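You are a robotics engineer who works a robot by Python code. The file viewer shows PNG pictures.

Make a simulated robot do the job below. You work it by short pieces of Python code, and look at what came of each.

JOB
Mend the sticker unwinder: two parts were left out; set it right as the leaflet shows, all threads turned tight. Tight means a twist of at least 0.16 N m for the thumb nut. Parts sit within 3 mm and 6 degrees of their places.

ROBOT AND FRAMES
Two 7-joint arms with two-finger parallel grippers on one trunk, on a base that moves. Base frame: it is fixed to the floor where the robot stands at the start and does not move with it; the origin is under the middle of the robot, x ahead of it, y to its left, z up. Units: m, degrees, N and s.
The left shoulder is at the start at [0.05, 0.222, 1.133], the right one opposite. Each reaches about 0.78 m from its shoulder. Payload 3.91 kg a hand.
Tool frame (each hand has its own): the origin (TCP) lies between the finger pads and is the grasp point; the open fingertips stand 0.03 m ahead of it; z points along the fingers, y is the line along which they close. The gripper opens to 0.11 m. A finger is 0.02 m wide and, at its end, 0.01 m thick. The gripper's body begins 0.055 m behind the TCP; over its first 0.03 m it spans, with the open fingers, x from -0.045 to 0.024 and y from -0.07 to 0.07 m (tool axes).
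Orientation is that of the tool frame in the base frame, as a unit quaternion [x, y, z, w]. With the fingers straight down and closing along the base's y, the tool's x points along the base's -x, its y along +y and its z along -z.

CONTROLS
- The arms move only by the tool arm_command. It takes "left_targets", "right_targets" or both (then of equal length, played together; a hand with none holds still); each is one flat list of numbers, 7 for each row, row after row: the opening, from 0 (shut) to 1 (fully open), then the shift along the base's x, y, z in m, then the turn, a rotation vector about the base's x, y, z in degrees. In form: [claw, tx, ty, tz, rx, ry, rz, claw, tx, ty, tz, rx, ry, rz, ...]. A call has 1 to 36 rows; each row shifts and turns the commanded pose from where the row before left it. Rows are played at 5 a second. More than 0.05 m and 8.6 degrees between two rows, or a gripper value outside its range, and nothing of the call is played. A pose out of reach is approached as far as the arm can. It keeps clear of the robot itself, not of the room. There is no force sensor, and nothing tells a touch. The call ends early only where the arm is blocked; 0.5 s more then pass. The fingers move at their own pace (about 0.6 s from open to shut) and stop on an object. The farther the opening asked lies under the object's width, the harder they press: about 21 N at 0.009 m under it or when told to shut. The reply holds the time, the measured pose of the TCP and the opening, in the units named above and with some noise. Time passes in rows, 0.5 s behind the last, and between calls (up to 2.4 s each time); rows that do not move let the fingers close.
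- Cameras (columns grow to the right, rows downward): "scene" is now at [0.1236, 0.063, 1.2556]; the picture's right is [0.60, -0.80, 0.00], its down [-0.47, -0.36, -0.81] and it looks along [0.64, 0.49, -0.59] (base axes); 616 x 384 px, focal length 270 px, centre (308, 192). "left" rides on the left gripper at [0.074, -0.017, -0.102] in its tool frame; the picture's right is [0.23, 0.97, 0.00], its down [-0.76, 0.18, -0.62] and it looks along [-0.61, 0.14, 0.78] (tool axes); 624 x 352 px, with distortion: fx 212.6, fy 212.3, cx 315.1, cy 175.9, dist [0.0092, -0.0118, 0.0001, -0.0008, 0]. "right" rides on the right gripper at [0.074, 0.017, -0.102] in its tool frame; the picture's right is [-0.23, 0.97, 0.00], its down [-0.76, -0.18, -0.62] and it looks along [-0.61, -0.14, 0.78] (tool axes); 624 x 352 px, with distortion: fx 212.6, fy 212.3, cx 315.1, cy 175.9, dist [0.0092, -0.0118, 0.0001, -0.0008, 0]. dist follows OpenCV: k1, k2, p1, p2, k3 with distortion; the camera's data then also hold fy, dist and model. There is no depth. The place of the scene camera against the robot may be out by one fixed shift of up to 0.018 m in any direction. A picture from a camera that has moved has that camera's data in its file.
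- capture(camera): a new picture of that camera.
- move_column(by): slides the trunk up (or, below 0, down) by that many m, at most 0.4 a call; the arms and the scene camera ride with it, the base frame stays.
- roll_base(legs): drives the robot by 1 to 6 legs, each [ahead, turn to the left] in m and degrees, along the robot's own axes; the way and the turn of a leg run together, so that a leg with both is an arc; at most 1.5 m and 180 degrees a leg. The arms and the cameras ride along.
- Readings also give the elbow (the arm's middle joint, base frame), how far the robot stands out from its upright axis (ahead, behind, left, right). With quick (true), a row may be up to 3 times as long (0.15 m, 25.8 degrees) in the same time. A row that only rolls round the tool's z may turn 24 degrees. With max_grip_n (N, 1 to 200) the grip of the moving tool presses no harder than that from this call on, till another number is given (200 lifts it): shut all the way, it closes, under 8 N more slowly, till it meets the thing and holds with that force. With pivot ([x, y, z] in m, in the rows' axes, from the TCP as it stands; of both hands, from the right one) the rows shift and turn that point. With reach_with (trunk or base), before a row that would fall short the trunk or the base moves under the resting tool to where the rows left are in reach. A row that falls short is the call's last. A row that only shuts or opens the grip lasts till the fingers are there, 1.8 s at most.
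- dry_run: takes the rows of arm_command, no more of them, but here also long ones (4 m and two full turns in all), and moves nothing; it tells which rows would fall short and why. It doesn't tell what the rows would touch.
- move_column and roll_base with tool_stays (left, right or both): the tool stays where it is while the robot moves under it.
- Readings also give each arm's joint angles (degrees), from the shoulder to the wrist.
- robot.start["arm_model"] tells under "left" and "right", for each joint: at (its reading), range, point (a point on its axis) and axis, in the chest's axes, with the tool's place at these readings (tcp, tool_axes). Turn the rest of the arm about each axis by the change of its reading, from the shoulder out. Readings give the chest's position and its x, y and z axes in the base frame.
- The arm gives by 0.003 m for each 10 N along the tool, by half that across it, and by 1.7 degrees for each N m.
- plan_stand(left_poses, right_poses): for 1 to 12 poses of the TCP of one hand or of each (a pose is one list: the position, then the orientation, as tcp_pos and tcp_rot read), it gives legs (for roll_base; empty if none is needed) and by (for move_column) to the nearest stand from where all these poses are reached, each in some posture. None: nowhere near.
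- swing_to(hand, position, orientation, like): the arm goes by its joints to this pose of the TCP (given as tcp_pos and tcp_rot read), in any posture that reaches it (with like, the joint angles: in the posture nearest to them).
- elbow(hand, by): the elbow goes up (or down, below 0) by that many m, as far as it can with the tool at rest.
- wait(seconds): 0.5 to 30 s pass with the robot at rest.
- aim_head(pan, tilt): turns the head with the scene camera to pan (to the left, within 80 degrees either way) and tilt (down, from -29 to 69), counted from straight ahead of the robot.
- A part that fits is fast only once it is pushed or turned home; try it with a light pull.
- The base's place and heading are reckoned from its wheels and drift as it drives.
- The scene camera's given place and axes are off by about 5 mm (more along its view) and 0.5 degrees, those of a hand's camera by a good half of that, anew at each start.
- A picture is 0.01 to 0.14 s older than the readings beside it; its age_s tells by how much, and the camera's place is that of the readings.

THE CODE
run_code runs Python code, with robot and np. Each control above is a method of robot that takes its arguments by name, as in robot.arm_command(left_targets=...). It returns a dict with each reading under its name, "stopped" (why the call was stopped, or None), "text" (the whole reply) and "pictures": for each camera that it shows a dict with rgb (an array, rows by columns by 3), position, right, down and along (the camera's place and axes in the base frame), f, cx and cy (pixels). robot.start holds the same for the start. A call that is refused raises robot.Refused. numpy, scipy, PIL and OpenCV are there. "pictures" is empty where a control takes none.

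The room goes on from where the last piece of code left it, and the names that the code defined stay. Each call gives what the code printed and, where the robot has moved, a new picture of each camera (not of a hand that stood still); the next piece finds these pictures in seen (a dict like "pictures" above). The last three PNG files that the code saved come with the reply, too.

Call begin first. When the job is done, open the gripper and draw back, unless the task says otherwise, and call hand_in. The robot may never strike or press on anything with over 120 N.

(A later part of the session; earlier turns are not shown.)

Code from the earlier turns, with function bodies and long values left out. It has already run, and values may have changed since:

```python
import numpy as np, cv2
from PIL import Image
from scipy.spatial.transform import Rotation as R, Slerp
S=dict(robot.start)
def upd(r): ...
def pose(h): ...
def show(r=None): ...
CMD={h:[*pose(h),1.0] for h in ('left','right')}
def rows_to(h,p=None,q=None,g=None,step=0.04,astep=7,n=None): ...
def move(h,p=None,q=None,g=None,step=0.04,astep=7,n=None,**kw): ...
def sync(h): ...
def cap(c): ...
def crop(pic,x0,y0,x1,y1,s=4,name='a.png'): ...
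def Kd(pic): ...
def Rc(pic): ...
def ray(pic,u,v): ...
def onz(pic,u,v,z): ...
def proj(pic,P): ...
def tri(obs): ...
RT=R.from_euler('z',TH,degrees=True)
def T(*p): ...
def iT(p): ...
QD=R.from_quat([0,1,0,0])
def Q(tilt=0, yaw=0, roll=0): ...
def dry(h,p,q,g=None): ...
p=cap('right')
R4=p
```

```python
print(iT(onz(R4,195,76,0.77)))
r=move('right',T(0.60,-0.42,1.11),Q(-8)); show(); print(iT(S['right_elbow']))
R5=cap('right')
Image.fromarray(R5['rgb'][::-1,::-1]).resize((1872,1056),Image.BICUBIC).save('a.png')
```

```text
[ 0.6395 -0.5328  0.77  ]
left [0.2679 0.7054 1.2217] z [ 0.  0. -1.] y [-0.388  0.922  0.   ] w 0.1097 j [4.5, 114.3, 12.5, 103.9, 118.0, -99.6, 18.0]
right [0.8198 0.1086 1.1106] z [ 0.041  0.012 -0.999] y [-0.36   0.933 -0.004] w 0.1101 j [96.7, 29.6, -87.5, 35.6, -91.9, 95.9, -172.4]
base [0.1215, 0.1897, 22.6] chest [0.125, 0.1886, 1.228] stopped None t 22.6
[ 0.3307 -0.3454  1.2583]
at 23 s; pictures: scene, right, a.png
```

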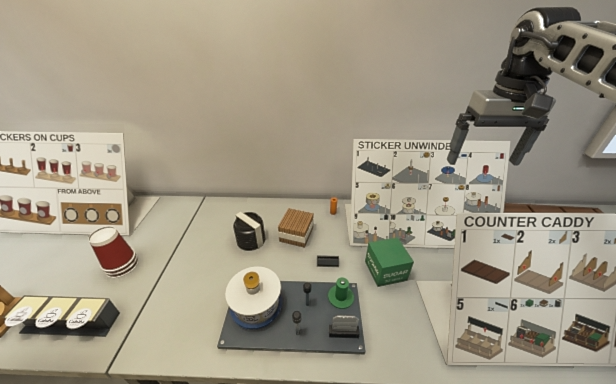

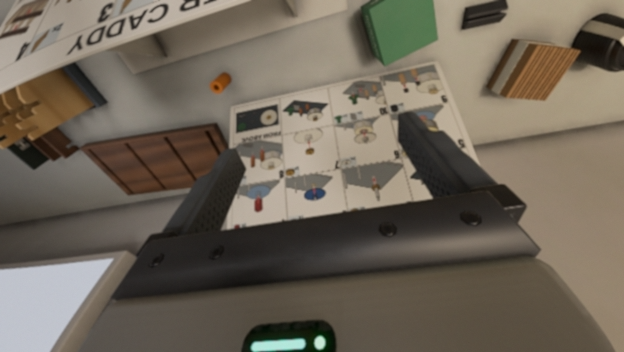

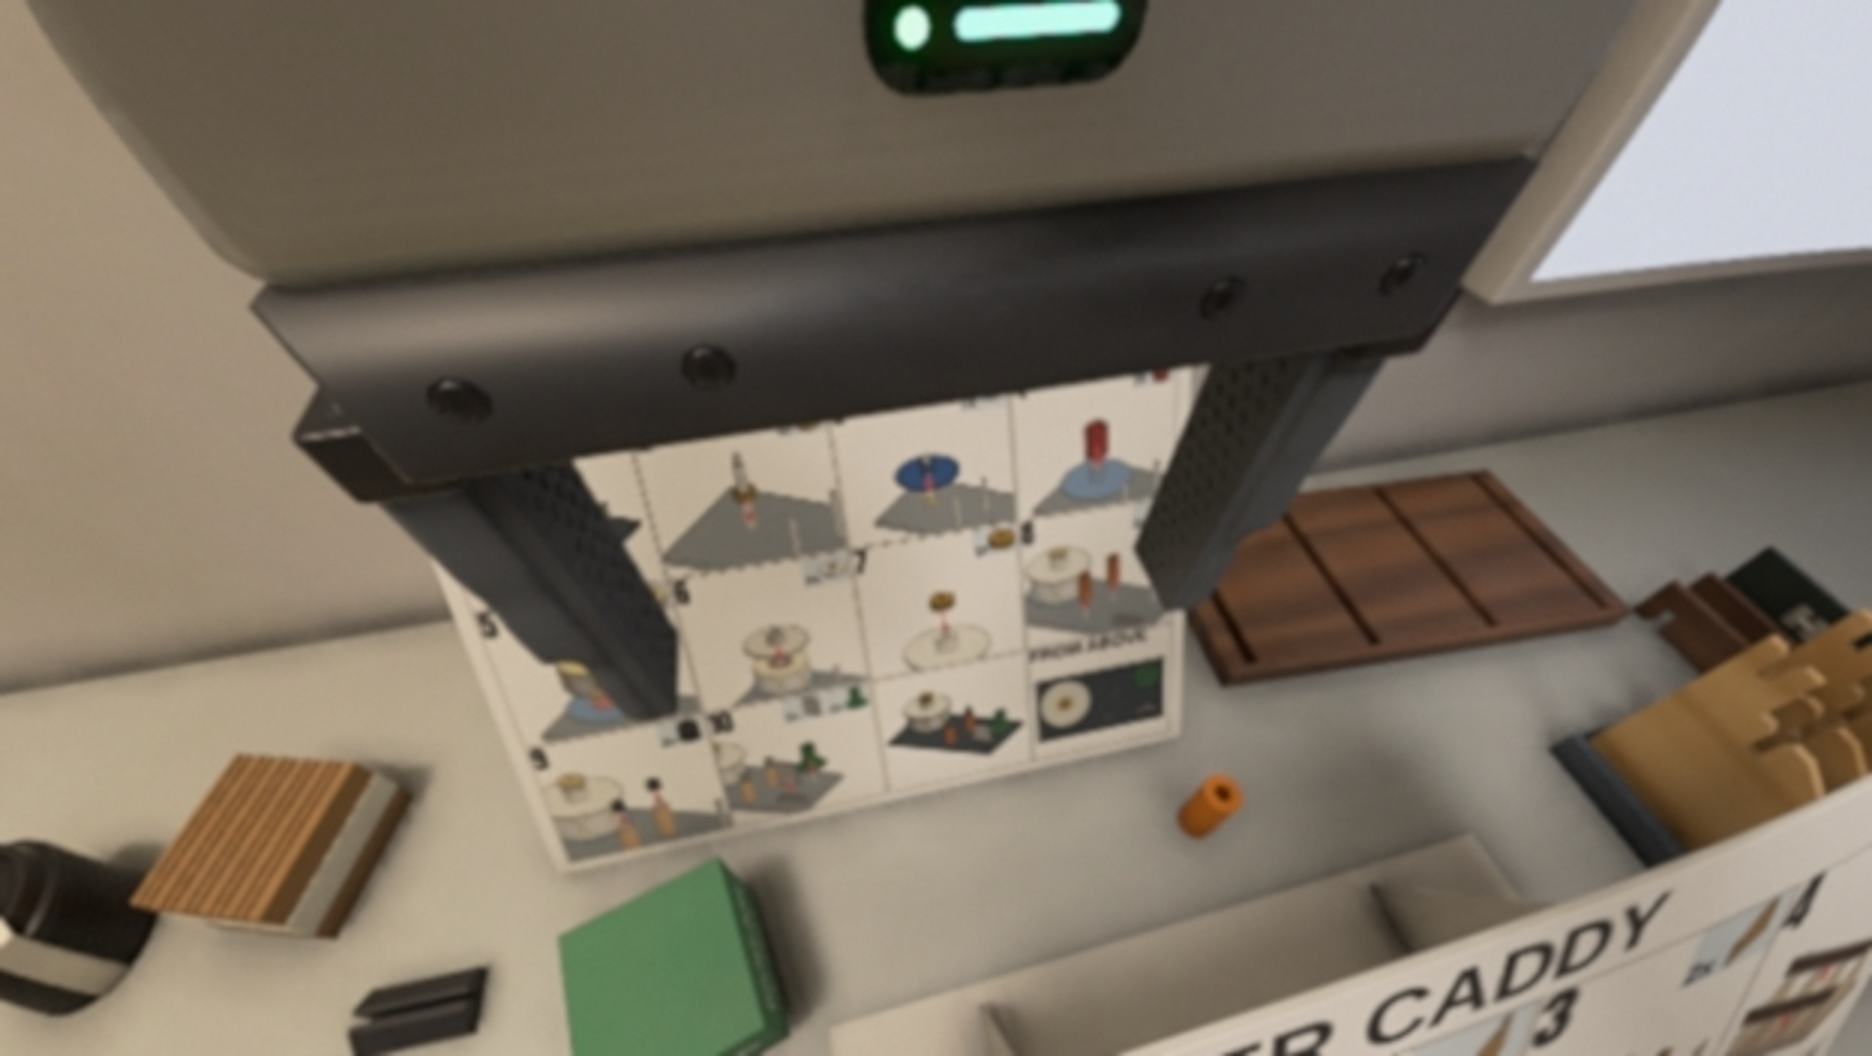

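```python
print(r['text'])
sync('right')
AM=robot.start['arm_model']
def fk(h,j,chest=None,axes=None):
    m=AM[h]; Rm=np.eye(3); t=np.zeros(3); pts=[]; axs=[]
    for i in range(7):
        p=np.array(m['point'][i]); a=np.array(m['axis'][i]); a=a/np.linalg.norm(a)
        pts.append(Rm@p+t); axs.append(Rm@a)
        Ri=R.from_rotvec(a*np.radians(j[i]-m['at'][i])).as_matrix()
        t=Rm@(p-Ri@p)+t; Rm=Rm@Ri
    tcp=Rm@np.array(m['tcp'])+t; Rt=Rm@np.array(m['tool_axes']).T
    c=np.array(S['chest position'] if chest is None else chest); A=np.array(S['chest axes']).T if axes is None else axes
    return A@tcp+c, A@Rt, np.array(pts)@A.T+c, np.array(axs)@A.T
for h in ('left','right'):
    p,Rt,pts,_=fk(h,S[h+'_joint angles']); print(p,S[h+'_tcp_pos'],pts[3],S[h+'_elbow'])
def move(h,p=None,q=None,g=None,step=0.04,astep=7,n=None,tol=0.006,**kw):
    rows,p,q,g=rows_to(h,p,q,g,step,astep,n)
    for i in range(0,len(rows),36):
        r=upd(robot.arm_command(**{h+'_targets':[float(x) for row in rows[i:i+36] for x in row]},**kw))
        if r['stopped']:
            print('STOPPED',r['stopped']); CMD[h]=[*pose(h),g]; return r
    CMD[h]=[p,q,g]
    pm,qm=pose(h)
    if np.linalg.norm(pm-p)>tol or np.degrees((qm*q.inv()).magnitude())>2.5:
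        print('OFF',pm-p,np.degrees((qm*q.inv()).magnitude()),[l for l in r['text'].split('\n') if ':' not in l[:28]]); CMD[h]=[pm,qm,g]
    return r
P,e=tri([(R4,624-1288/3-0.5,352-823/3-0.5),(R5,624-1223/3-0.5,352-793/3-0.5)]); print(iT(P),e)
for pic,u,v in [(R4,1288,823),(R5,1223,793)]: print(iT(onz(pic,623.5-u/3,351.5-v/3,0.825)))
for pic,u,v in [(R4,1257,853),(R5,1197,822)]: print(iT(onz(pic,623.5-u/3,351.5-v/3,0.77)))
for n,u,v in [('footR',1470,836),('footL',830,1027),('leafBR',1180,735),('leafBL',567,871),('tray',1227,685),('rack',1552,747)]: print(n,iT(onz(R5,623.5-u/3,351.5-v/3,0.77)))
r=move('right',T(0.33,-0.27,1.15),Q(0)); show()
```

```text
clock: 22.6
left_tcp_pos: [0.2679, 0.7054, 1.2217]
left_tcp_rot: [-0.198, 0.98, 0.0, 0.0]
left_width: 0.1097
left_joint angles: [4.5, 114.3, 12.5, 103.9, 118.0, -99.6, 18.0]
left_elbow: [-0.0105, 0.6637, 1.3532]
right_tcp_pos: [0.8198, 0.1086, 1.1106]
right_tcp_rot: [-0.183, 0.983, 0.002, 0.021]
right_width: 0.1101
right_joint angles: [96.7, 29.6, -87.5, 35.6, -91.9, 95.9, -172.4]
right_elbow: [0.554, -0.0143, 1.2583]
right hand out of reach, approached as far as the arm can: row 1 (row 1: joint 7 at its end (1 is at the shoulder); short by 0.004 m and 1.0 degrees)
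right joints allow a turn about the tool's z of: [340.0, 0.0]
trunk travel left (down, up): [-0.465, 0.017]
robot x, y, heading: [0.1215, 0.1897, 22.6]
stands out: [0.653, 0.293, 0.56, 0.413]
chest position: [0.125, 0.1886, 1.228]
chest axes: [[0.9219, 0.3874, 0.0003], [-0.3874, 0.9219, -0.0001], [-0.0003, 0.0, 1.0]]
head pan, tilt: [-0.1, 36.0]
[0.2693 0.7061 1.2229] [0.2679, 0.7054, 1.2217] [-0.0106  0.6649  1.3555] [-0.0105, 0.6637, 1.3532]
[0.8201 0.1088 1.1107] [0.8198, 0.1086, 1.1106] [ 0.5532 -0.0131  1.2603] [0.554, -0.0143, 1.2583]
[ 0.6324 -0.5111  0.8124] [array([0.1, 0.2]), array([-0. , -0.2])]
[ 0.6294 -0.5037  0.825 ]
[ 0.6299 -0.5048  0.825 ]
[ 0.6295 -0.5061  0.77  ]
[ 0.6291 -0.5069  0.77  ]
footR [ 0.5813 -0.6726  0.77  ]
footL [ 0.5779 -0.2611  0.77  ]
leafBR [ 0.6849 -0.524   0.77  ]
leafBL [ 0.691  -0.1114  0.77  ]
tray [ 0.7122 -0.5765  0.77  ]
rack [ 0.6172 -0.7731  0.77  ]
left [0.2683 0.7056 1.222 ] z [ 0.  0. -1.] y [-0.388  0.922  0.   ] w 0.1097 j [4.4, 114.6, 12.8, 103.5, 118.4, -99.9, 17.9]
right [0.5251 0.0541 1.1483] z [ 0.006 -0.001 -1.   ] y [-0.352  0.936 -0.003] w 0.1101 j [103.2, 72.6, -78.9, 127.5, -72.3, 106.0, -120.1]
base [0.1215, 0.1897, 22.6] chest [0.1248, 0.1883, 1.2243] stopped None t 24.7
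at 25 s; pictures: scene, right
```

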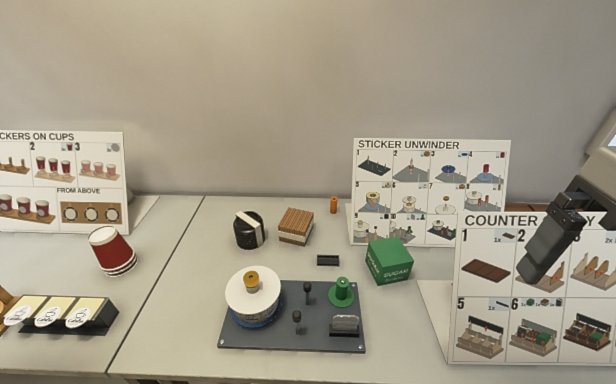

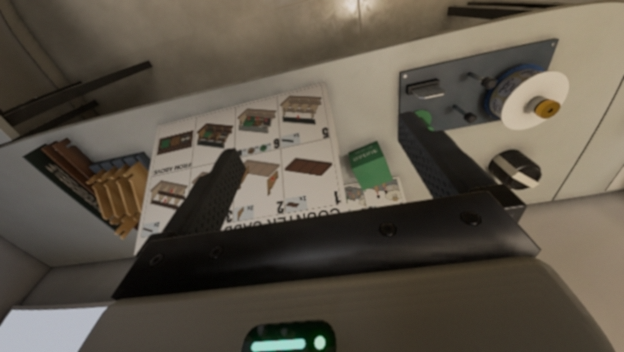

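```python
r=upd(robot.move_column(by=-0.06)); sync('left'); sync('right')
r=move('left',T(0.40,0.08,1.05),Q(0))
r=move('left',T(0.42,0.06,0.97),Q(0)); show()
L3=cap('left')
def big(pic,name='a.png',flip=True,s=3,box=(0,0,624,240)):
    im=pic['rgb'][box[1]:box[3],box[0]:box[2]]
    if flip: im=im[::-1,::-1]
    Image.fromarray(im).resize((im.shape[1]*s,im.shape[0]*s),Image.BICUBIC).save(name)
big(L3,flip=False)
```

```text
OFF [-0.0183  0.0242  0.0072] 0.5860995896431389 ['left hand out of reach, approached as far as the arm can: row 10 (row 10: joint 1, 2 at its end (1 is at the shoulder); short by 0.03 m and 0.0 degrees)', "left joints allow a turn about the tool's z of: [240.0, -100.0]", 'trunk travel left (down, up): [-0.405, 0.077]']
OFF [-0.0434  0.037   0.0833] 0.4292877879174106 ['left hand out of reach, approached as far as the arm can: row 1 (row 1: joint 1, 2 at its end (1 is at the shoulder); short by 0.034 m and 0.0 degrees)', "left joints allow a turn about the tool's z of: [240.0, -100.0]", 'trunk travel left (down, up): [-0.405, 0.077]']
left [0.4487 0.4332 1.0533] z [ 0.  0. -1.] y [-0.365  0.931  0.   ] w 0.1097 j [-66.1, 147.0, 77.3, 108.7, 109.3, -84.5, 71.1]
right [0.5245 0.0545 1.0885] z [ 0.003 -0.006 -1.   ] y [-0.354  0.935 -0.006] w 0.1101 j [106.6, 72.6, -82.5, 127.3, -71.6, 105.3, -120.5]
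base [0.1216, 0.1897, 22.6] chest [0.1236, 0.189, 1.1634] stopped None t 29.0
at 29 s; pictures: scene, right, left, a.png
```

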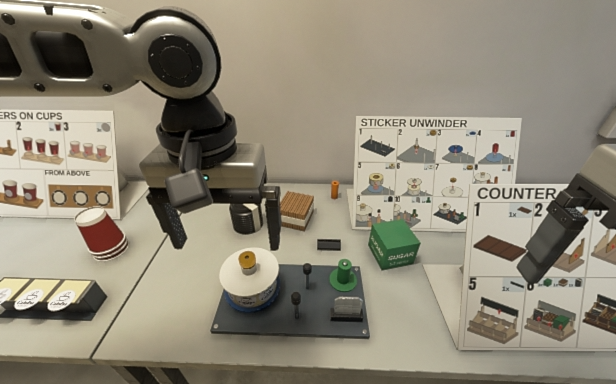

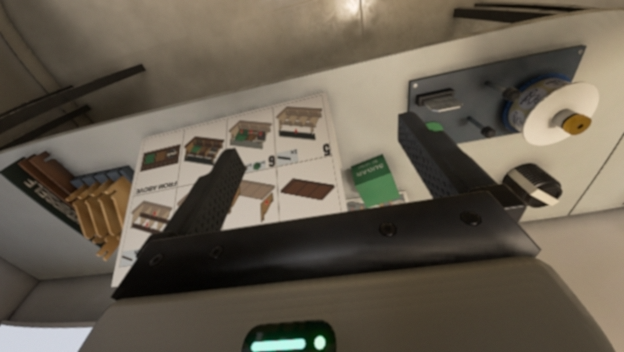

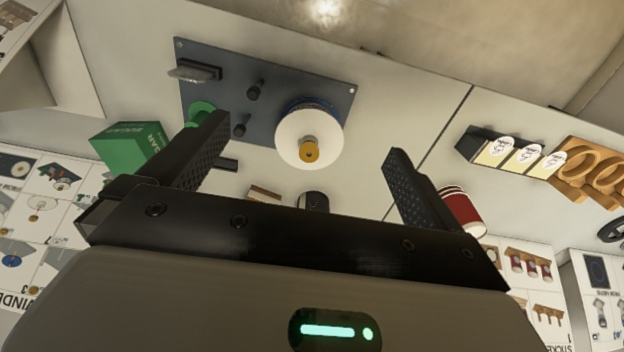

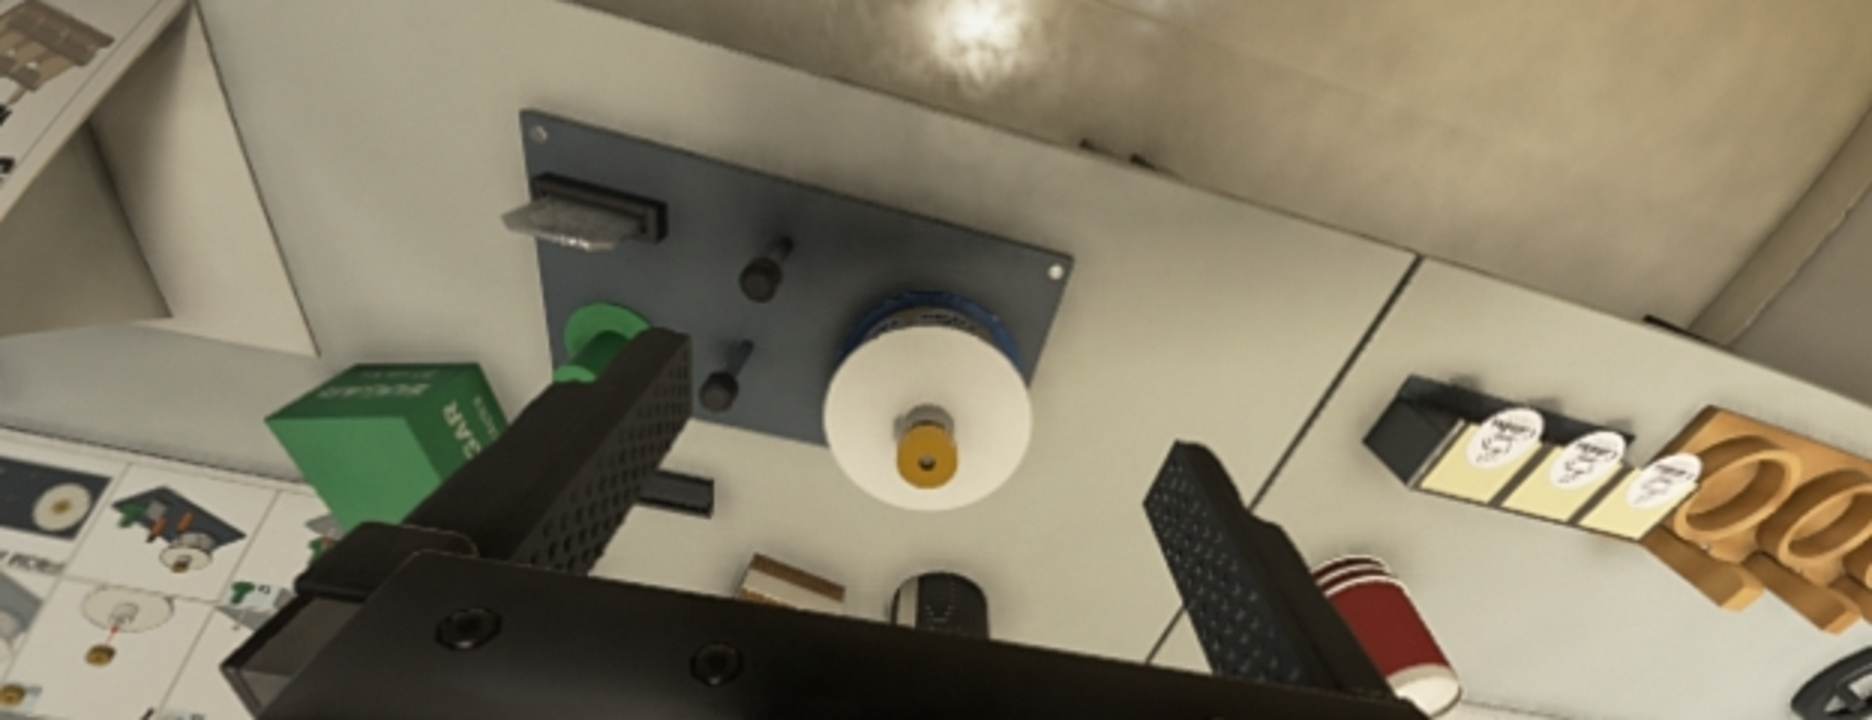

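```python
from scipy.optimize import least_squares
RNG=np.array(AM['left']['range'])
def ik(h,p,q,j0,chest=None,axes=None,w=1e-4):
    j0=np.array(j0,float); Rq=q.as_matrix()
    def f(j):
        t,Rt,_,_=fk(h,j,chest,axes)
        return np.r_[t-p,0.2*R.from_matrix(Rt@Rq.T).as_rotvec(),w*np.radians(j-j0)*10]
    s=least_squares(f,np.clip(j0,RNG[:,0]+2.1,RNG[:,1]-2.1),bounds=(RNG[:,0]+2,RNG[:,1]-2),x_scale=50,max_nfev=80)
    return s.x,np.linalg.norm(s.fun[:6])
for j0 in ([100,50,75,100,85,-100,130],[100,50,75,100,-95,100,-50],[70,40,50,90,85,-100,130]):
  for p in (T(0.40,0.14,1.10),T(0.43,0.03,0.86),T(0.5,0.01,0.86)):
    j,e=ik('left',p,Q(0),j0); print(np.round(j),round(e,4),iT(fk('left',j)[2][3]))
```

```text
[  91.   34.  -66.  106.   98. -113.   71.] 0.0 [0.2955 0.3833 1.175 ]
[  50.   10.  -60.   89.   49. -106.   60.] 0.0 [0.2775 0.2655 0.982 ]
[  56.   -1.  -54.   65.   43. -102.   47.] 0.0 [0.297  0.2102 1.0047]
[  91.   34.  -66.  106.  -82.  113. -109.] 0.0 [0.2955 0.3833 1.175 ]
[  50.   10.  -60.   89. -131.  106. -120.] 0.0 [0.2775 0.2655 0.982 ]
[  56.   -1.  -54.   65. -137.  102. -133.] 0.0 [0.297  0.2102 1.0047]
[  91.   34.  -66.  106.   98. -113.   71.] 0.0 [0.2955 0.3833 1.175 ]
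[  50.   10.  -60.   89.   49. -106.   60.] 0.0 [0.2772 0.2651 0.9815]
[  56.   -0.  -55.   65.   44. -101.   48.] 0.0 [0.2987 0.2124 1.0073]
at 29 s; pictures: none, as the robot has not moved
```

```python
r=move('left',T(0.36,0.33,1.10),Q(0)); show()
j0=np.array(S['left_joint angles'])
j1,e=ik('left',T(0.38,0.30,1.05),Q(0),[91,45,-66,106,98,-108,71]); print(j1,e)
for s in np.linspace(0,1,9):
    t,Rt,pts,_=fk('left',j0+(j1-j0)*s); print(round(s,2),iT(t),iT(pts[3]),iT(pts[5]))
```

```text
OFF [ 0.0028 -0.0004  0.007 ] 0.39383648035423996 ["left joints allow a turn about the tool's z of: [210.0, -150.0]", 'trunk travel left (down, up): [-0.405, 0.077]']
left [0.3421 0.6264 1.107 ] z [ 0.003 -0.006 -1.   ] y [-0.356  0.935 -0.006] w 0.1097 j [-39.8, 111.9, 57.1, 112.3, 111.6, -96.8, 38.4]
right [0.5246 0.0543 1.0884] z [ 0.003 -0.004 -1.   ] y [-0.354  0.935 -0.004] w 0.1101 j [106.6, 72.7, -82.5, 127.3, -71.6, 105.3, -120.5]
base [0.1215, 0.1897, 22.6] chest [0.1247, 0.1872, 1.1637] stopped None t 30.7
[  84.3097   65.5835  -67.9526  114.0014   94.8203 -106.3297   46.8714] 3.925068991938911e-06
0.0 [0.3606 0.3285 1.1067] [0.126  0.4926 1.254 ] [0.3606 0.3298 1.2967]
0.12 [0.3447 0.3731 1.1056] [0.0892 0.5039 1.2445] [0.3415 0.3732 1.2956]
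0.25 [0.3298 0.4011 1.0942] [0.0633 0.5121 1.2222] [0.3252 0.4075 1.284 ]
0.38 [0.322  0.4107 1.0758] [0.0523 0.5169 1.1929] [0.3173 0.4277 1.265 ]
0.5 [0.3241 0.4031 1.0564] [0.0575 0.5181 1.1635] [0.3206 0.4309 1.2444]
0.62 [0.3348 0.3821 1.042 ] [0.0774 0.5158 1.1407] [0.3338 0.4166 1.2289]
0.75 [0.3502 0.3535 1.036 ] [0.1081 0.5097 1.1301] [0.3522 0.3867 1.2231]
0.88 [0.3661 0.3238 1.039 ] [0.1435 0.5003 1.1354] [0.3693 0.3458 1.2277]
1.0 [0.38 0.3  1.05] [0.1768 0.4877 1.1574] [0.38 0.3  1.24]
at 31 s; pictures: scene, left
```

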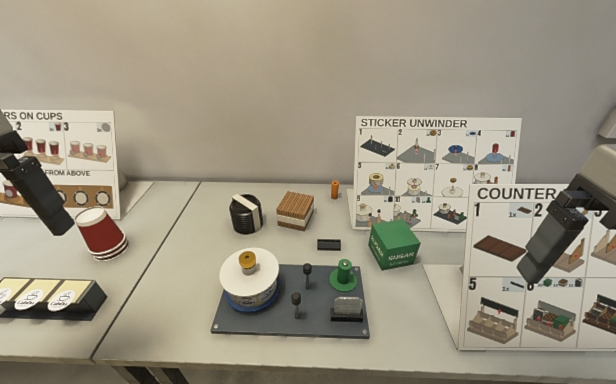

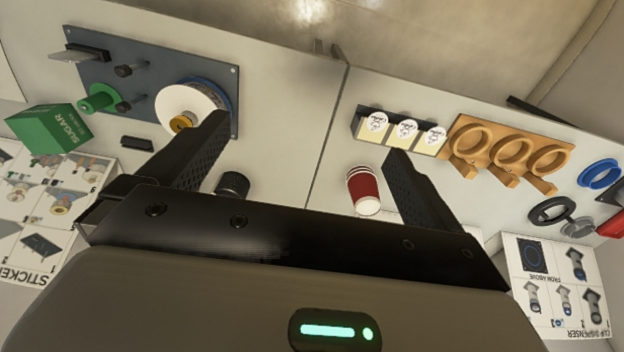

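```python
def swing(h,p,q,like):
    r=upd(robot.swing_to(hand=h,position=[float(x) for x in p],orientation=[float(x) for x in q.as_quat()],like=[float(x) for x in like])); sync('left'); sync('right'); return r
r=swing('left',T(0.38,0.30,1.05),Q(0),j1); show()
r=move('left',T(0.42,0.06,1.0),Q(0))
r=move('left',T(0.44,0.05,0.95),Q(0)); show()
L4=cap('left'); big(L4,flip=False)
```

```text
left [0.3689 0.6055 1.0508] z [-0.002  0.002 -1.   ] y [-0.358  0.934  0.002] w 0.1097 j [81.2, 64.8, -64.1, 114.2, 93.9, -107.9, 47.3]
right [0.5246 0.0545 1.0886] z [ 0.005 -0.003 -1.   ] y [-0.354  0.935 -0.005] w 0.1101 j [104.5, 72.6, -80.2, 127.3, -71.9, 105.8, -120.3]
base [0.1216, 0.1897, 22.6] chest [0.1246, 0.1873, 1.1641] stopped None t 35.3
left [0.5161 0.3926 0.9503] z [-0.     0.002 -1.   ] y [-0.358  0.934  0.002] w 0.1097 j [78.4, 19.7, -80.5, 92.7, 79.3, -96.0, 69.7]
right [0.5244 0.0545 1.0886] z [ 0.005 -0.003 -1.   ] y [-0.354  0.935 -0.005] w 0.1101 j [105.5, 72.9, -82.2, 127.7, -72.4, 104.8, -120.5]
base [0.1215, 0.1897, 22.6] chest [0.1255, 0.1879, 1.1675] stopped None t 38.2
at 38 s; pictures: scene, left, a.png
```

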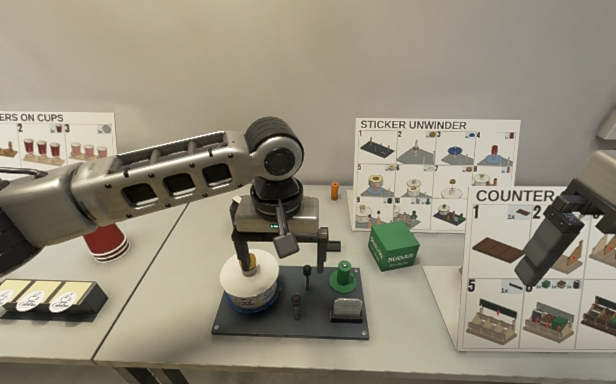

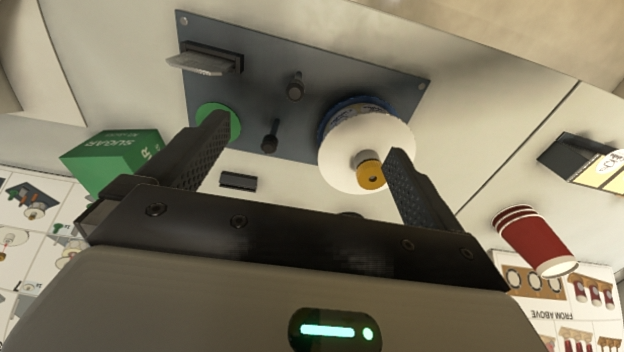

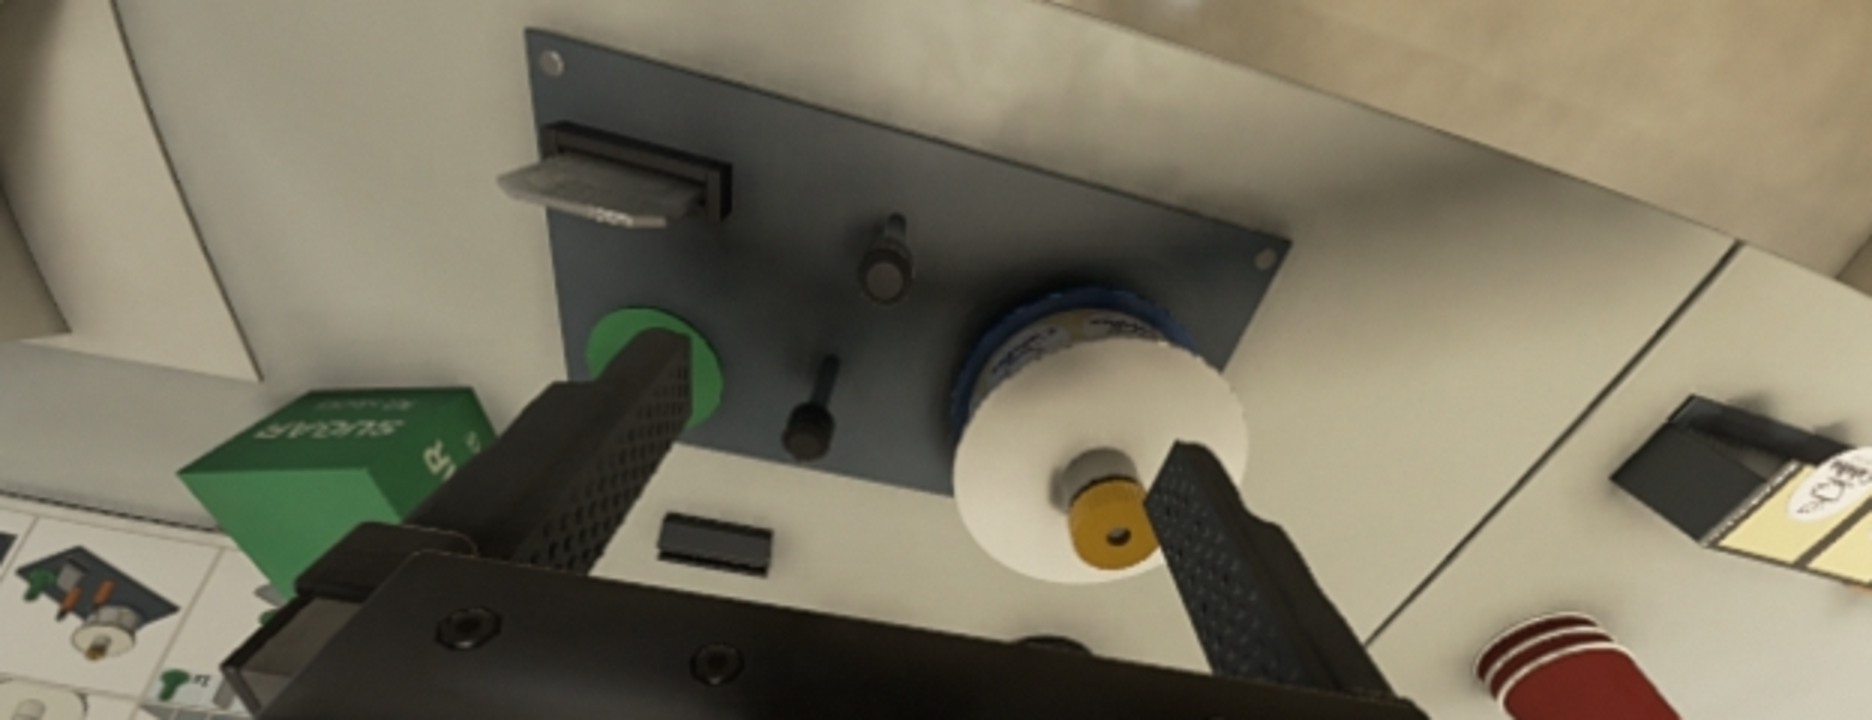

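```python
r=move('left',T(0.37,0.08,0.96),Q(20))
r=move('left',T(0.365,0.08,0.905),Q(50)); show()
L5=cap('left'); big(L5,box=(150,0,480,220),s=5)
```

```text
left [0.4322 0.394  0.9039] z [ 0.717  0.273 -0.641] y [-0.357  0.934 -0.002] w 0.1097 j [69.2, 29.1, -107.5, 134.6, 9.7, -100.0, 106.3]
right [0.5246 0.0545 1.0886] z [ 0.005 -0.003 -1.   ] y [-0.354  0.935 -0.005] w 0.1101 j [105.6, 72.8, -82.1, 127.6, -72.2, 105.0, -120.5]
base [0.1215, 0.1898, 22.6] chest [0.1247, 0.1879, 1.1671] stopped None t 40.5
at 41 s; pictures: scene, left, a.png
```

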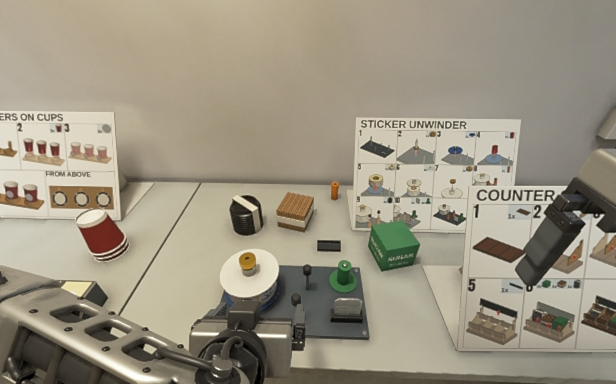

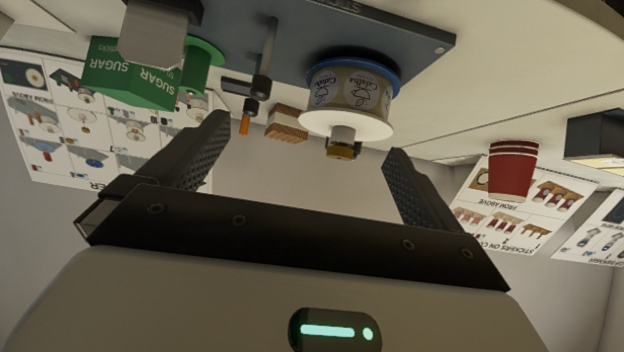

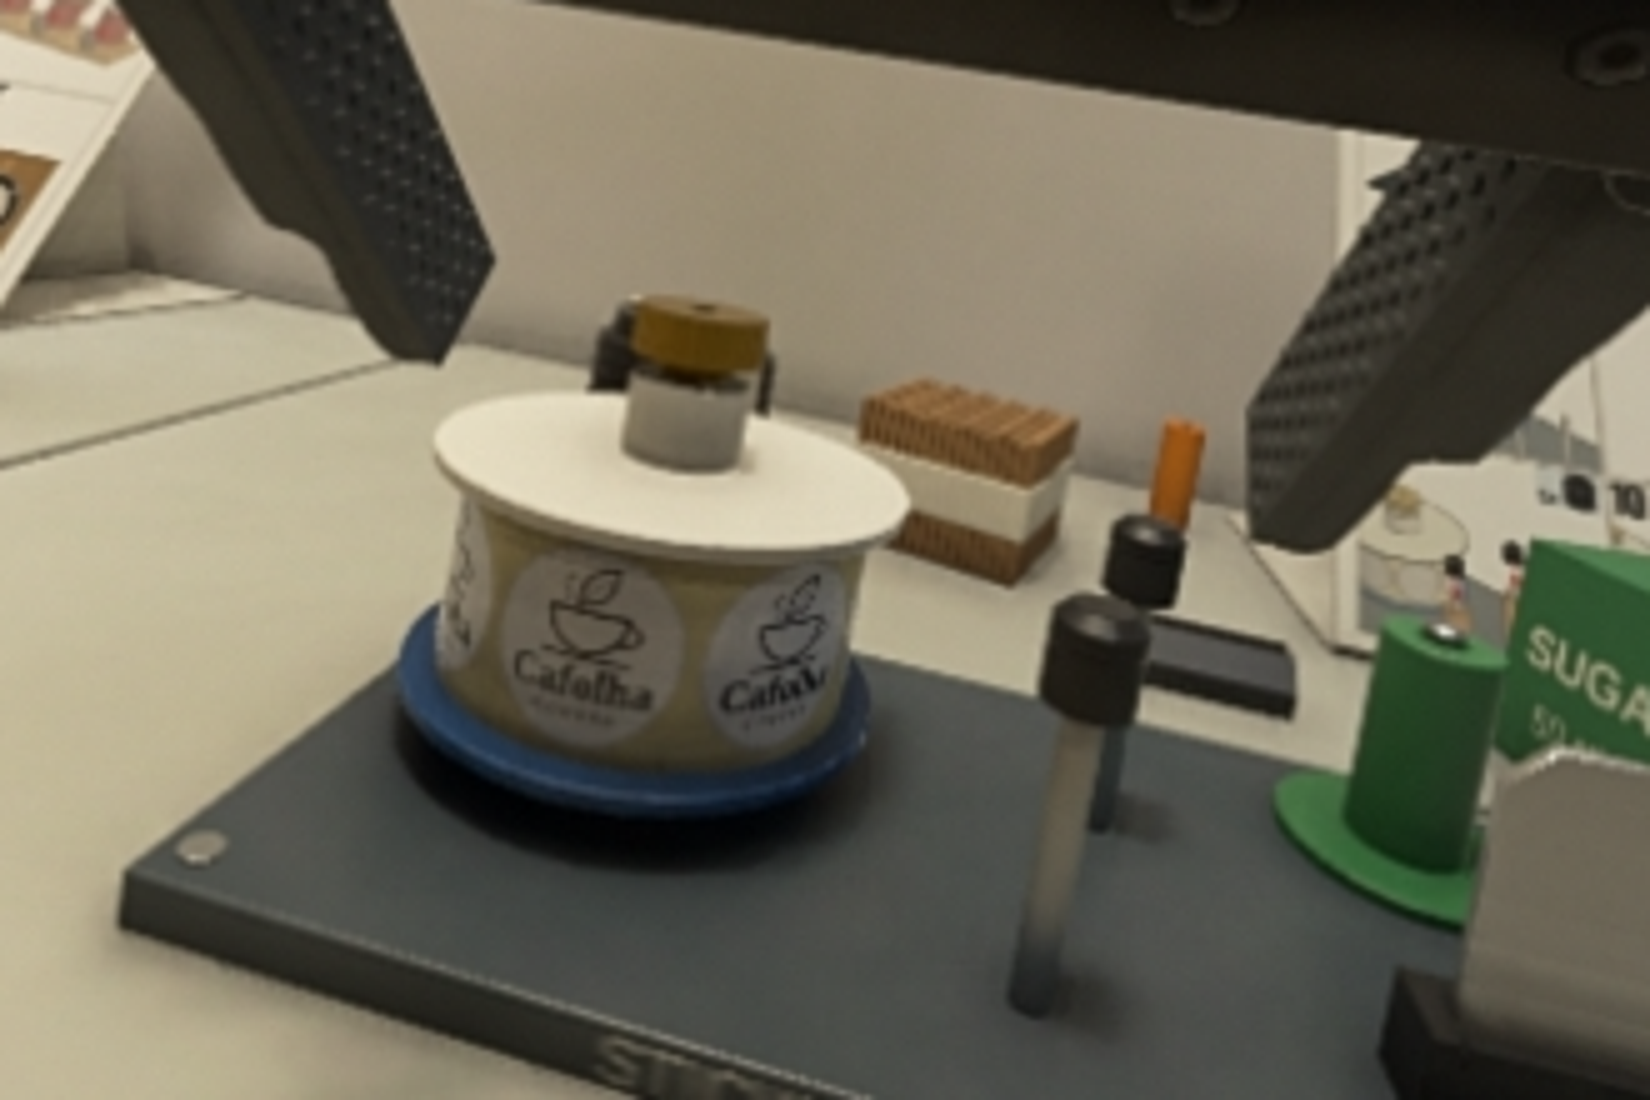

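```python
def snap(h):
    robot.wait(seconds=0.5)
    p=cap(h); p=dict(p); p['tcp'],p['q']=pose(h); return p
r=move('left',T(0.38,0.08,0.97),Q(20))
V=[]
for (x,y,z,yaw) in [(0.45,0.03,0.96,0),(0.46,0.02,0.96,60),(0.47,0.04,0.96,-45),(0.47,0.04,0.96,-90),(0.47,0.03,0.96,-135),(0.48,0.03,0.96,-180)]:
    r=move('left',T(x,y,z),Q(0,yaw)); V.append(snap('left')); print(S['left_joint angles'])
Image.fromarray(np.vstack([np.hstack([V[2*i]['rgb'][:230],V[2*i+1]['rgb'][:230]]) for i in range(3)])).save('a.png')
```

```text
[81.1, 16.0, -81.0, 88.6, 81.1, -96.1, 69.6]
[79.4, 12.7, -78.1, 84.1, 78.7, -98.4, 127.7]
[82.0, 16.4, -82.2, 84.5, 81.8, -94.6, 20.4]
[82.9, 16.5, -83.7, 84.4, 82.9, -93.5, -24.9]
[84.5, 14.7, -85.4, 83.0, 84.5, -92.6, -69.2]
[85.2, 13.7, -86.4, 80.2, 85.2, -91.9, -115.8]
at 58 s; pictures: scene, left, a.png
```

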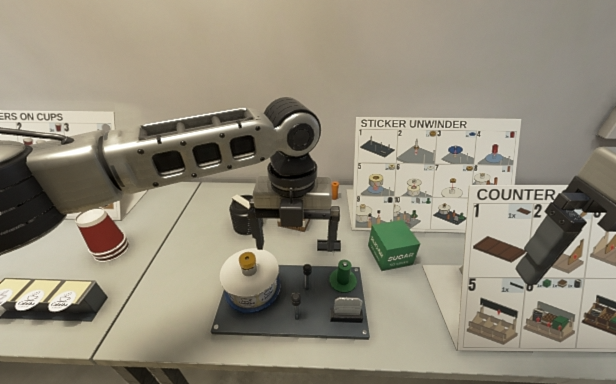

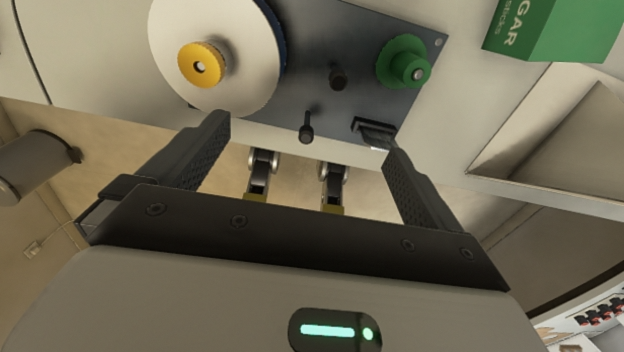

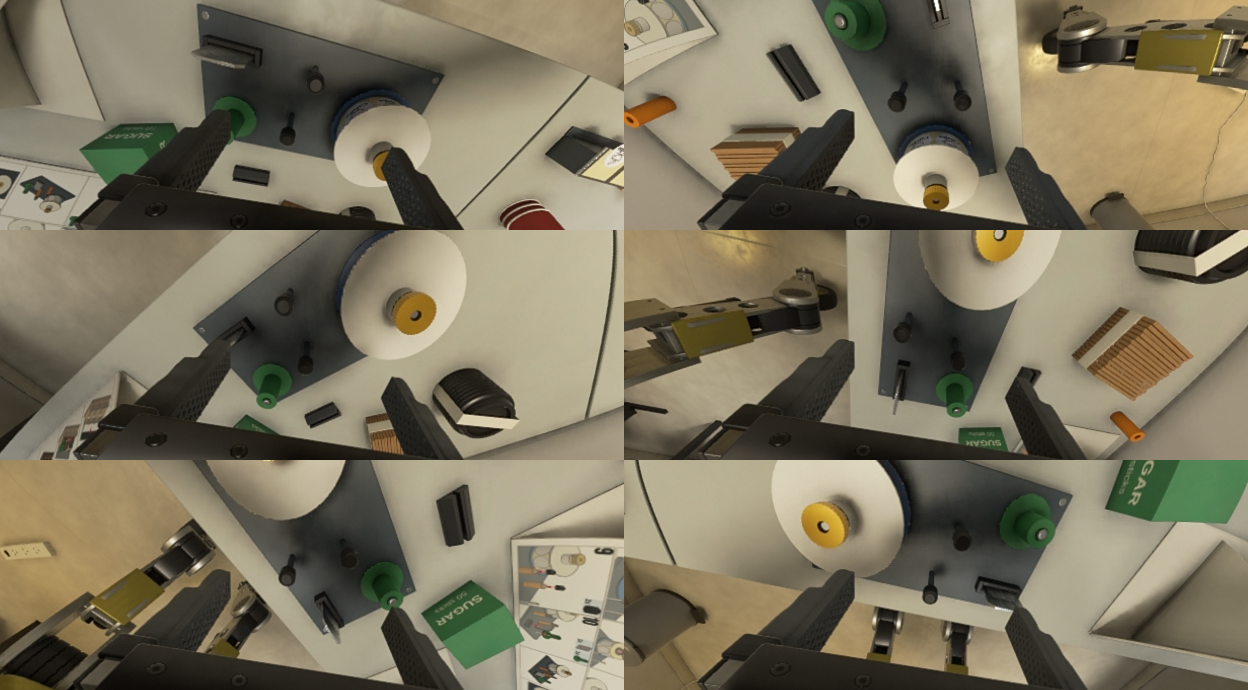

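```python
F={}
F['FR']=tri([(V[0],205,14),(V[2],202,99),(V[3],261,160),(L4,184,21)])[0]
F['FL']=tri([(V[0],434,80),(V[1],365,169),(L4,421.5,86),(L5,440,50)])[0]
F['BR']=tri([(V[4],407,127),(V[5],438,42)])[0]
F['SP']=tri([(V[1],216,21),(V[2],269,173),(V[3],332,179),(V[4],392,141),(V[5],418,74)])[0]
F['NH']=tri([(V[1],312,202),(V[2],416,85),(V[3],376,4),(V[5],199,66),(L4,373,178)])[0]
F['C1']=tri([(V[0],316,86),(V[1],338,102),(V[2],282,76),(V[3],277,104),(V[4],286,119),(V[5],306,138)])[0]
F['C2']=tri([(V[0],287,137),(V[1],273,105),(V[2],306,136),(V[3],333,130),(V[4],349,100),(V[5],339,84)])[0]
for k in F: print(k,iT(F[k]))
def patch(pic,uv,hw=12,s=7,gamma=0.6,mark=True):
    M=np.array([[1/s,0,uv[0]-hw+0.5/s],[0,1/s,uv[1]-hw+0.5/s]])
    im=cv2.warpAffine(pic['rgb'],M,(2*hw*s,2*hw*s),flags=cv2.INTER_CUBIC|cv2.WARP_INVERSE_MAP)
    im=(255*(im/255.)**gamma).astype(np.uint8)
    if mark: cv2.drawMarker(im,(hw*s,hw*s),(255,0,0),cv2.MARKER_CROSS,10,1)
    return im
VV=V+[L4]
Image.fromarray(np.vstack([np.hstack([patch(v,proj(v,F[k])[0]) for v in VV]) for k in F])).save('a.png')
```

```text
FR [ 0.4109 -0.1021  0.7677]
FL [0.417  0.1813 0.7704]
BR [ 0.5525 -0.1051  0.7533]
SP [ 0.5226 -0.066   0.8287]
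NH [0.4951 0.127  0.8762]
C1 [0.4347 0.03   0.8441]
C2 [0.4998 0.012  0.8412]
at 58 s; pictures: a.png
```

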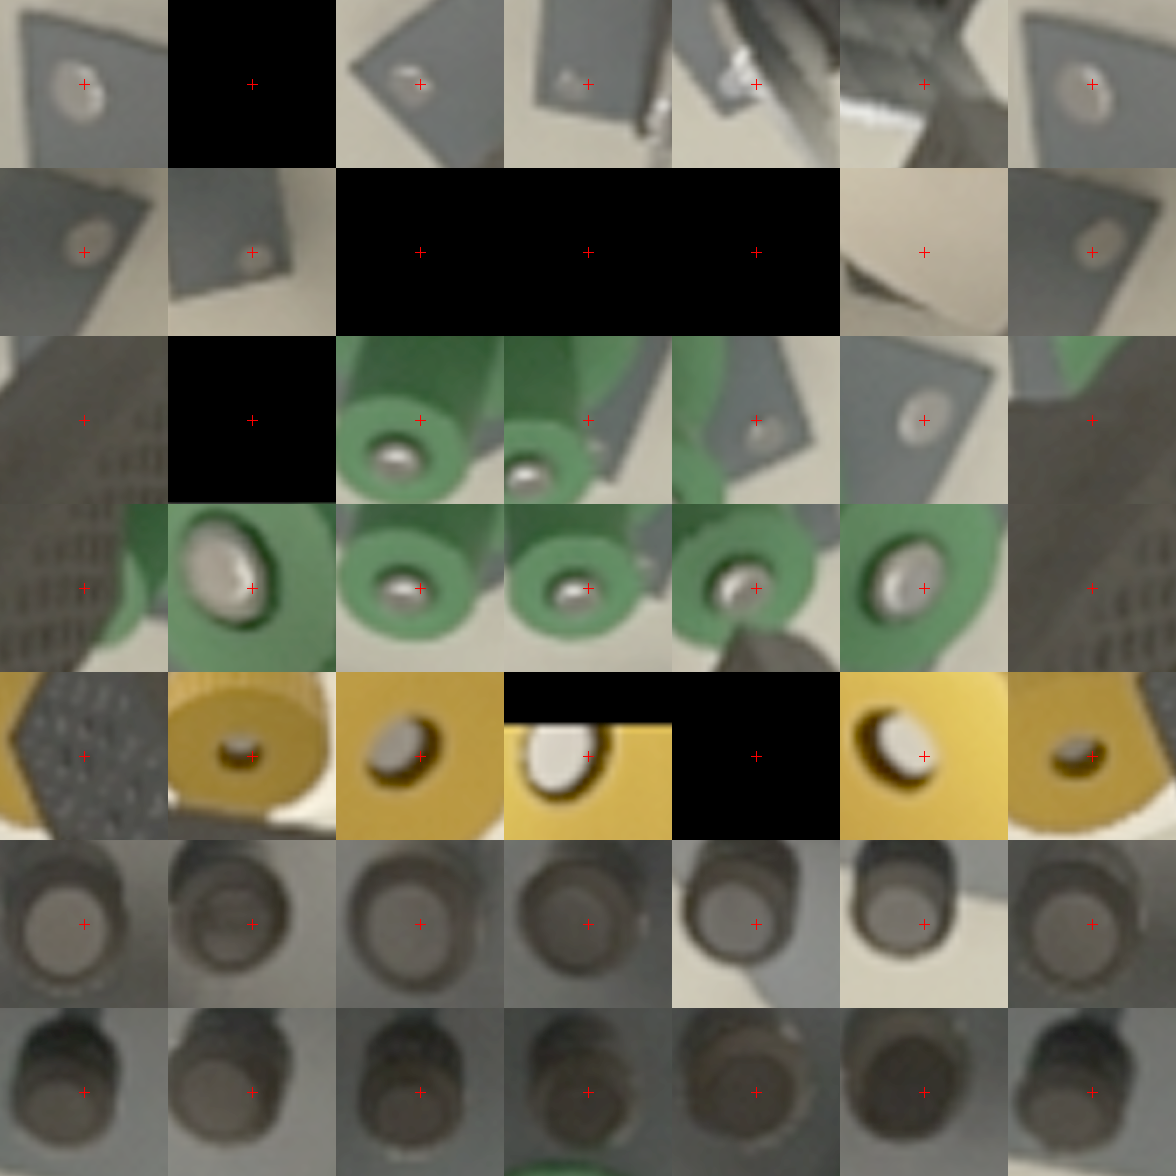

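```python
picks={'FR':{0:(78,91),2:(409,84),3:(571,84),6:(1085,92)},'FL':{0:(88,242),1:(254,258),6:(1099,244)},'BR':{4:(765,433),5:(925,417)},
'SP':{1:(229,570),2:(406,591),3:(575,594),4:(741,588),5:(906,582)},'NH':{1:(240,751),2:(404,752),5:(896,750),6:(1079,755)},
'C1':{0:(66,931),1:(233,924),2:(409,926),3:(572,922),4:(733,920),5:(901,917),6:(1074,935)},
'C2':{0:(61,1108),1:(215,1094),2:(408,1107),3:(583,1104),4:(750,1090),5:(911,1082),6:(1067,1119)}}
OBS=[]
for ri,k in enumerate(F):
    for vi,(x,y) in picks[k].items():
        uv=proj(VV[vi],F[k])[0]+np.array([x-168*vi-84,y-168*ri-84])/7
        OBS.append((k,VV[vi],uv))
def corr(pic,c):
    p=dict(pic); M=Rc(pic); p['position']=np.array(pic['position'])+M@c[:3]
    M2=M@R.from_rotvec(c[3:6]).as_matrix(); p['right'],p['down'],p['along']=M2.T; return p
def bundle(OBS,F0,prior=(0.003,0.006)):
    keys=list(F0)
    def f(x):
        res=[]
        for k,pic,uv in OBS:
            i=keys.index(k); res+=list((proj(corr(pic,x[:6]),x[6+3*i:9+3*i])[0]-uv)/0.4)
        return np.r_[res,x[:3]/prior[0],x[3:6]/prior[1]]
    s=least_squares(f,np.r_[np.zeros(6),np.concatenate([F0[k] for k in keys])],x_scale=0.001)
    cov=np.linalg.inv(s.jac.T@s.jac); sd=np.sqrt(np.diag(cov))
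    print('cam',s.x[:3],np.degrees(s.x[3:6]),'sd',sd[:3],np.degrees(sd[3:6]),'rms px',0.4*np.sqrt(np.mean(s.fun[:-6]**2)))
    out={k:s.x[6+3*i:9+3*i] for i,k in enumerate(keys)}
    for i,k in enumerate(keys): print(k,iT(out[k]),sd[6+3*i:9+3*i])
    return s.x[:6],out
CL,FF=bundle(OBS,F)
for v in V: print(v['q'].inv().apply(v['position']-v['tcp']))
```

```text
cam [0.0028 0.0007 0.0003] [ 0.1754 -0.1068  0.3721] sd [0.0008 0.002  0.0024] [0.1561 0.2183 0.2399] rms px 0.36894298507030104
FR [ 0.4099 -0.0984  0.7713] [0.0008 0.0014 0.0042]
FL [0.4153 0.1846 0.7705] [0.0011 0.0018 0.0046]
BR [ 0.5529 -0.1008  0.7691] [0.0015 0.002  0.0054]
SP [ 0.5224 -0.068   0.8265] [0.0008 0.0008 0.0037]
NH [0.4959 0.1276 0.8751] [0.0005 0.0008 0.0034]
C1 [0.4354 0.0309 0.8443] [0.0003 0.0002 0.0035]
C2 [0.5018 0.0113 0.8434] [0.0004 0.0003 0.0036]
[ 0.0728 -0.0168 -0.103 ]
[ 0.0731 -0.0171 -0.102 ]
[ 0.0729 -0.0162 -0.1021]
[ 0.074  -0.0168 -0.103 ]
[ 0.0728 -0.0178 -0.1028]
[ 0.0729 -0.0189 -0.1025]
at 58 s; pictures: none, as the robot has not moved
```

```python
for k,(x,y) in dict(FL=(200,849),C1=(1098,613),C2=(1148,530),SP=(1444,636),NH=(707,307)).items():
    OBS.append((k,L5,np.array([479.5-x/5,219.5-y/5])))
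CL,FF=bundle(OBS,FF)
def cl(p): return corr(p,CL)
def circ(c,r,n=40):
    a=np.linspace(0,2*np.pi,n); return np.array(c)+np.c_[r*np.cos(a),r*np.sin(a),0*a]
def overlay(pic,curves,box,s=8,name='a.png',gamma=0.7,flip=False):
    x0,y0,x1,y1=box
    im=cv2.resize(pic['rgb'][y0:y1,x0:x1],None,fx=s,fy=s,interpolation=cv2.INTER_CUBIC)
    im=(255*(im/255.)**gamma).astype(np.uint8)
    for c in curves:
        uv=(proj(pic,c)-[x0,y0]+0.5)*s-0.5
        cv2.polylines(im,[np.round(uv*16).astype(np.int32)],False,(255,0,0),1,cv2.LINE_AA,4)
    if flip: im=im[::-1,::-1]
    if name: Image.fromarray(im).save(name)
    return im
cv=[]
for k in ('C1','C2'):
    c=FF[k]; cv+=[circ(c,0.006),circ(c-[0,0,0.018],0.009),circ([c[0],c[1],0.773],0.004)]
overlay(cl(L5),cv,(220,5,300,145),flip=True);
```

```text
cam [0.0015 0.0017 0.0024] [0.2843 0.2106 0.2748] sd [0.0006 0.0006 0.001 ] [0.1317 0.1564 0.1507] rms px 0.39613199423642326
FR [ 0.4117 -0.0964  0.7743] [0.0006 0.001  0.002 ]
FL [0.4155 0.1822 0.7745] [0.0006 0.0008 0.0005]
BR [ 0.552  -0.0984  0.7732] [0.0011 0.0019 0.0037]
SP [ 0.5217 -0.0658  0.8301] [0.0005 0.0005 0.0006]
NH [0.4949 0.1254 0.8784] [0.0003 0.0004 0.0005]
C1 [0.436  0.0307 0.8472] [0.0002 0.0002 0.0005]
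C2 [0.5011 0.0118 0.8464] [0.0003 0.0002 0.0005]
at 58 s; pictures: a.png
```

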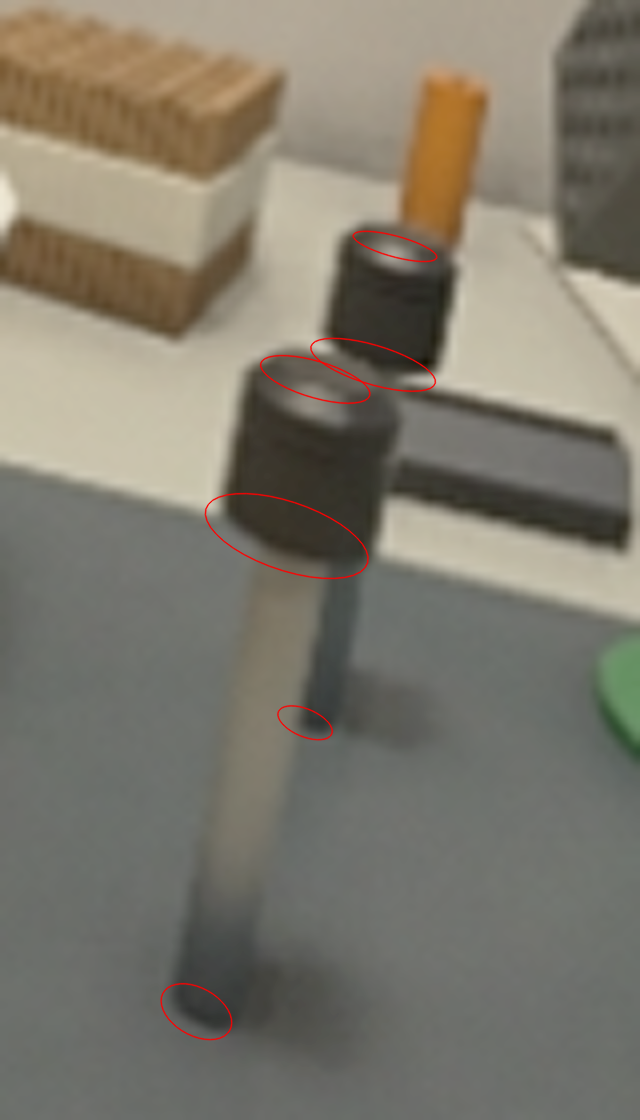

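```python
r=move('left',T(0.48,0.05,1.0),Q(0,-180))
dry('left',T(0.42,0.15,1.0),Q(35,-160))
r=move('left',T(0.42,0.15,1.0),Q(35,-160)); show()
B1=snap('left'); big(B1,flip=True)
```

```text
every row is in reach
left [0.4573 0.4817 0.9986] z [-0.433 -0.378 -0.818] y [ 0.656 -0.754  0.001] w 0.1097 j [85.4, 33.2, -83.6, 79.2, 118.2, -107.1, -110.0]
right [0.5247 0.0545 1.0886] z [ 0.005 -0.003 -1.   ] y [-0.354  0.935 -0.005] w 0.1101 j [106.5, 72.4, -81.5, 126.9, -71.1, 106.0, -120.3]
base [0.1216, 0.1898, 22.6] chest [0.1261, 0.188, 1.1584] stopped None t 60.6
at 61 s; pictures: scene, left, a.png
```

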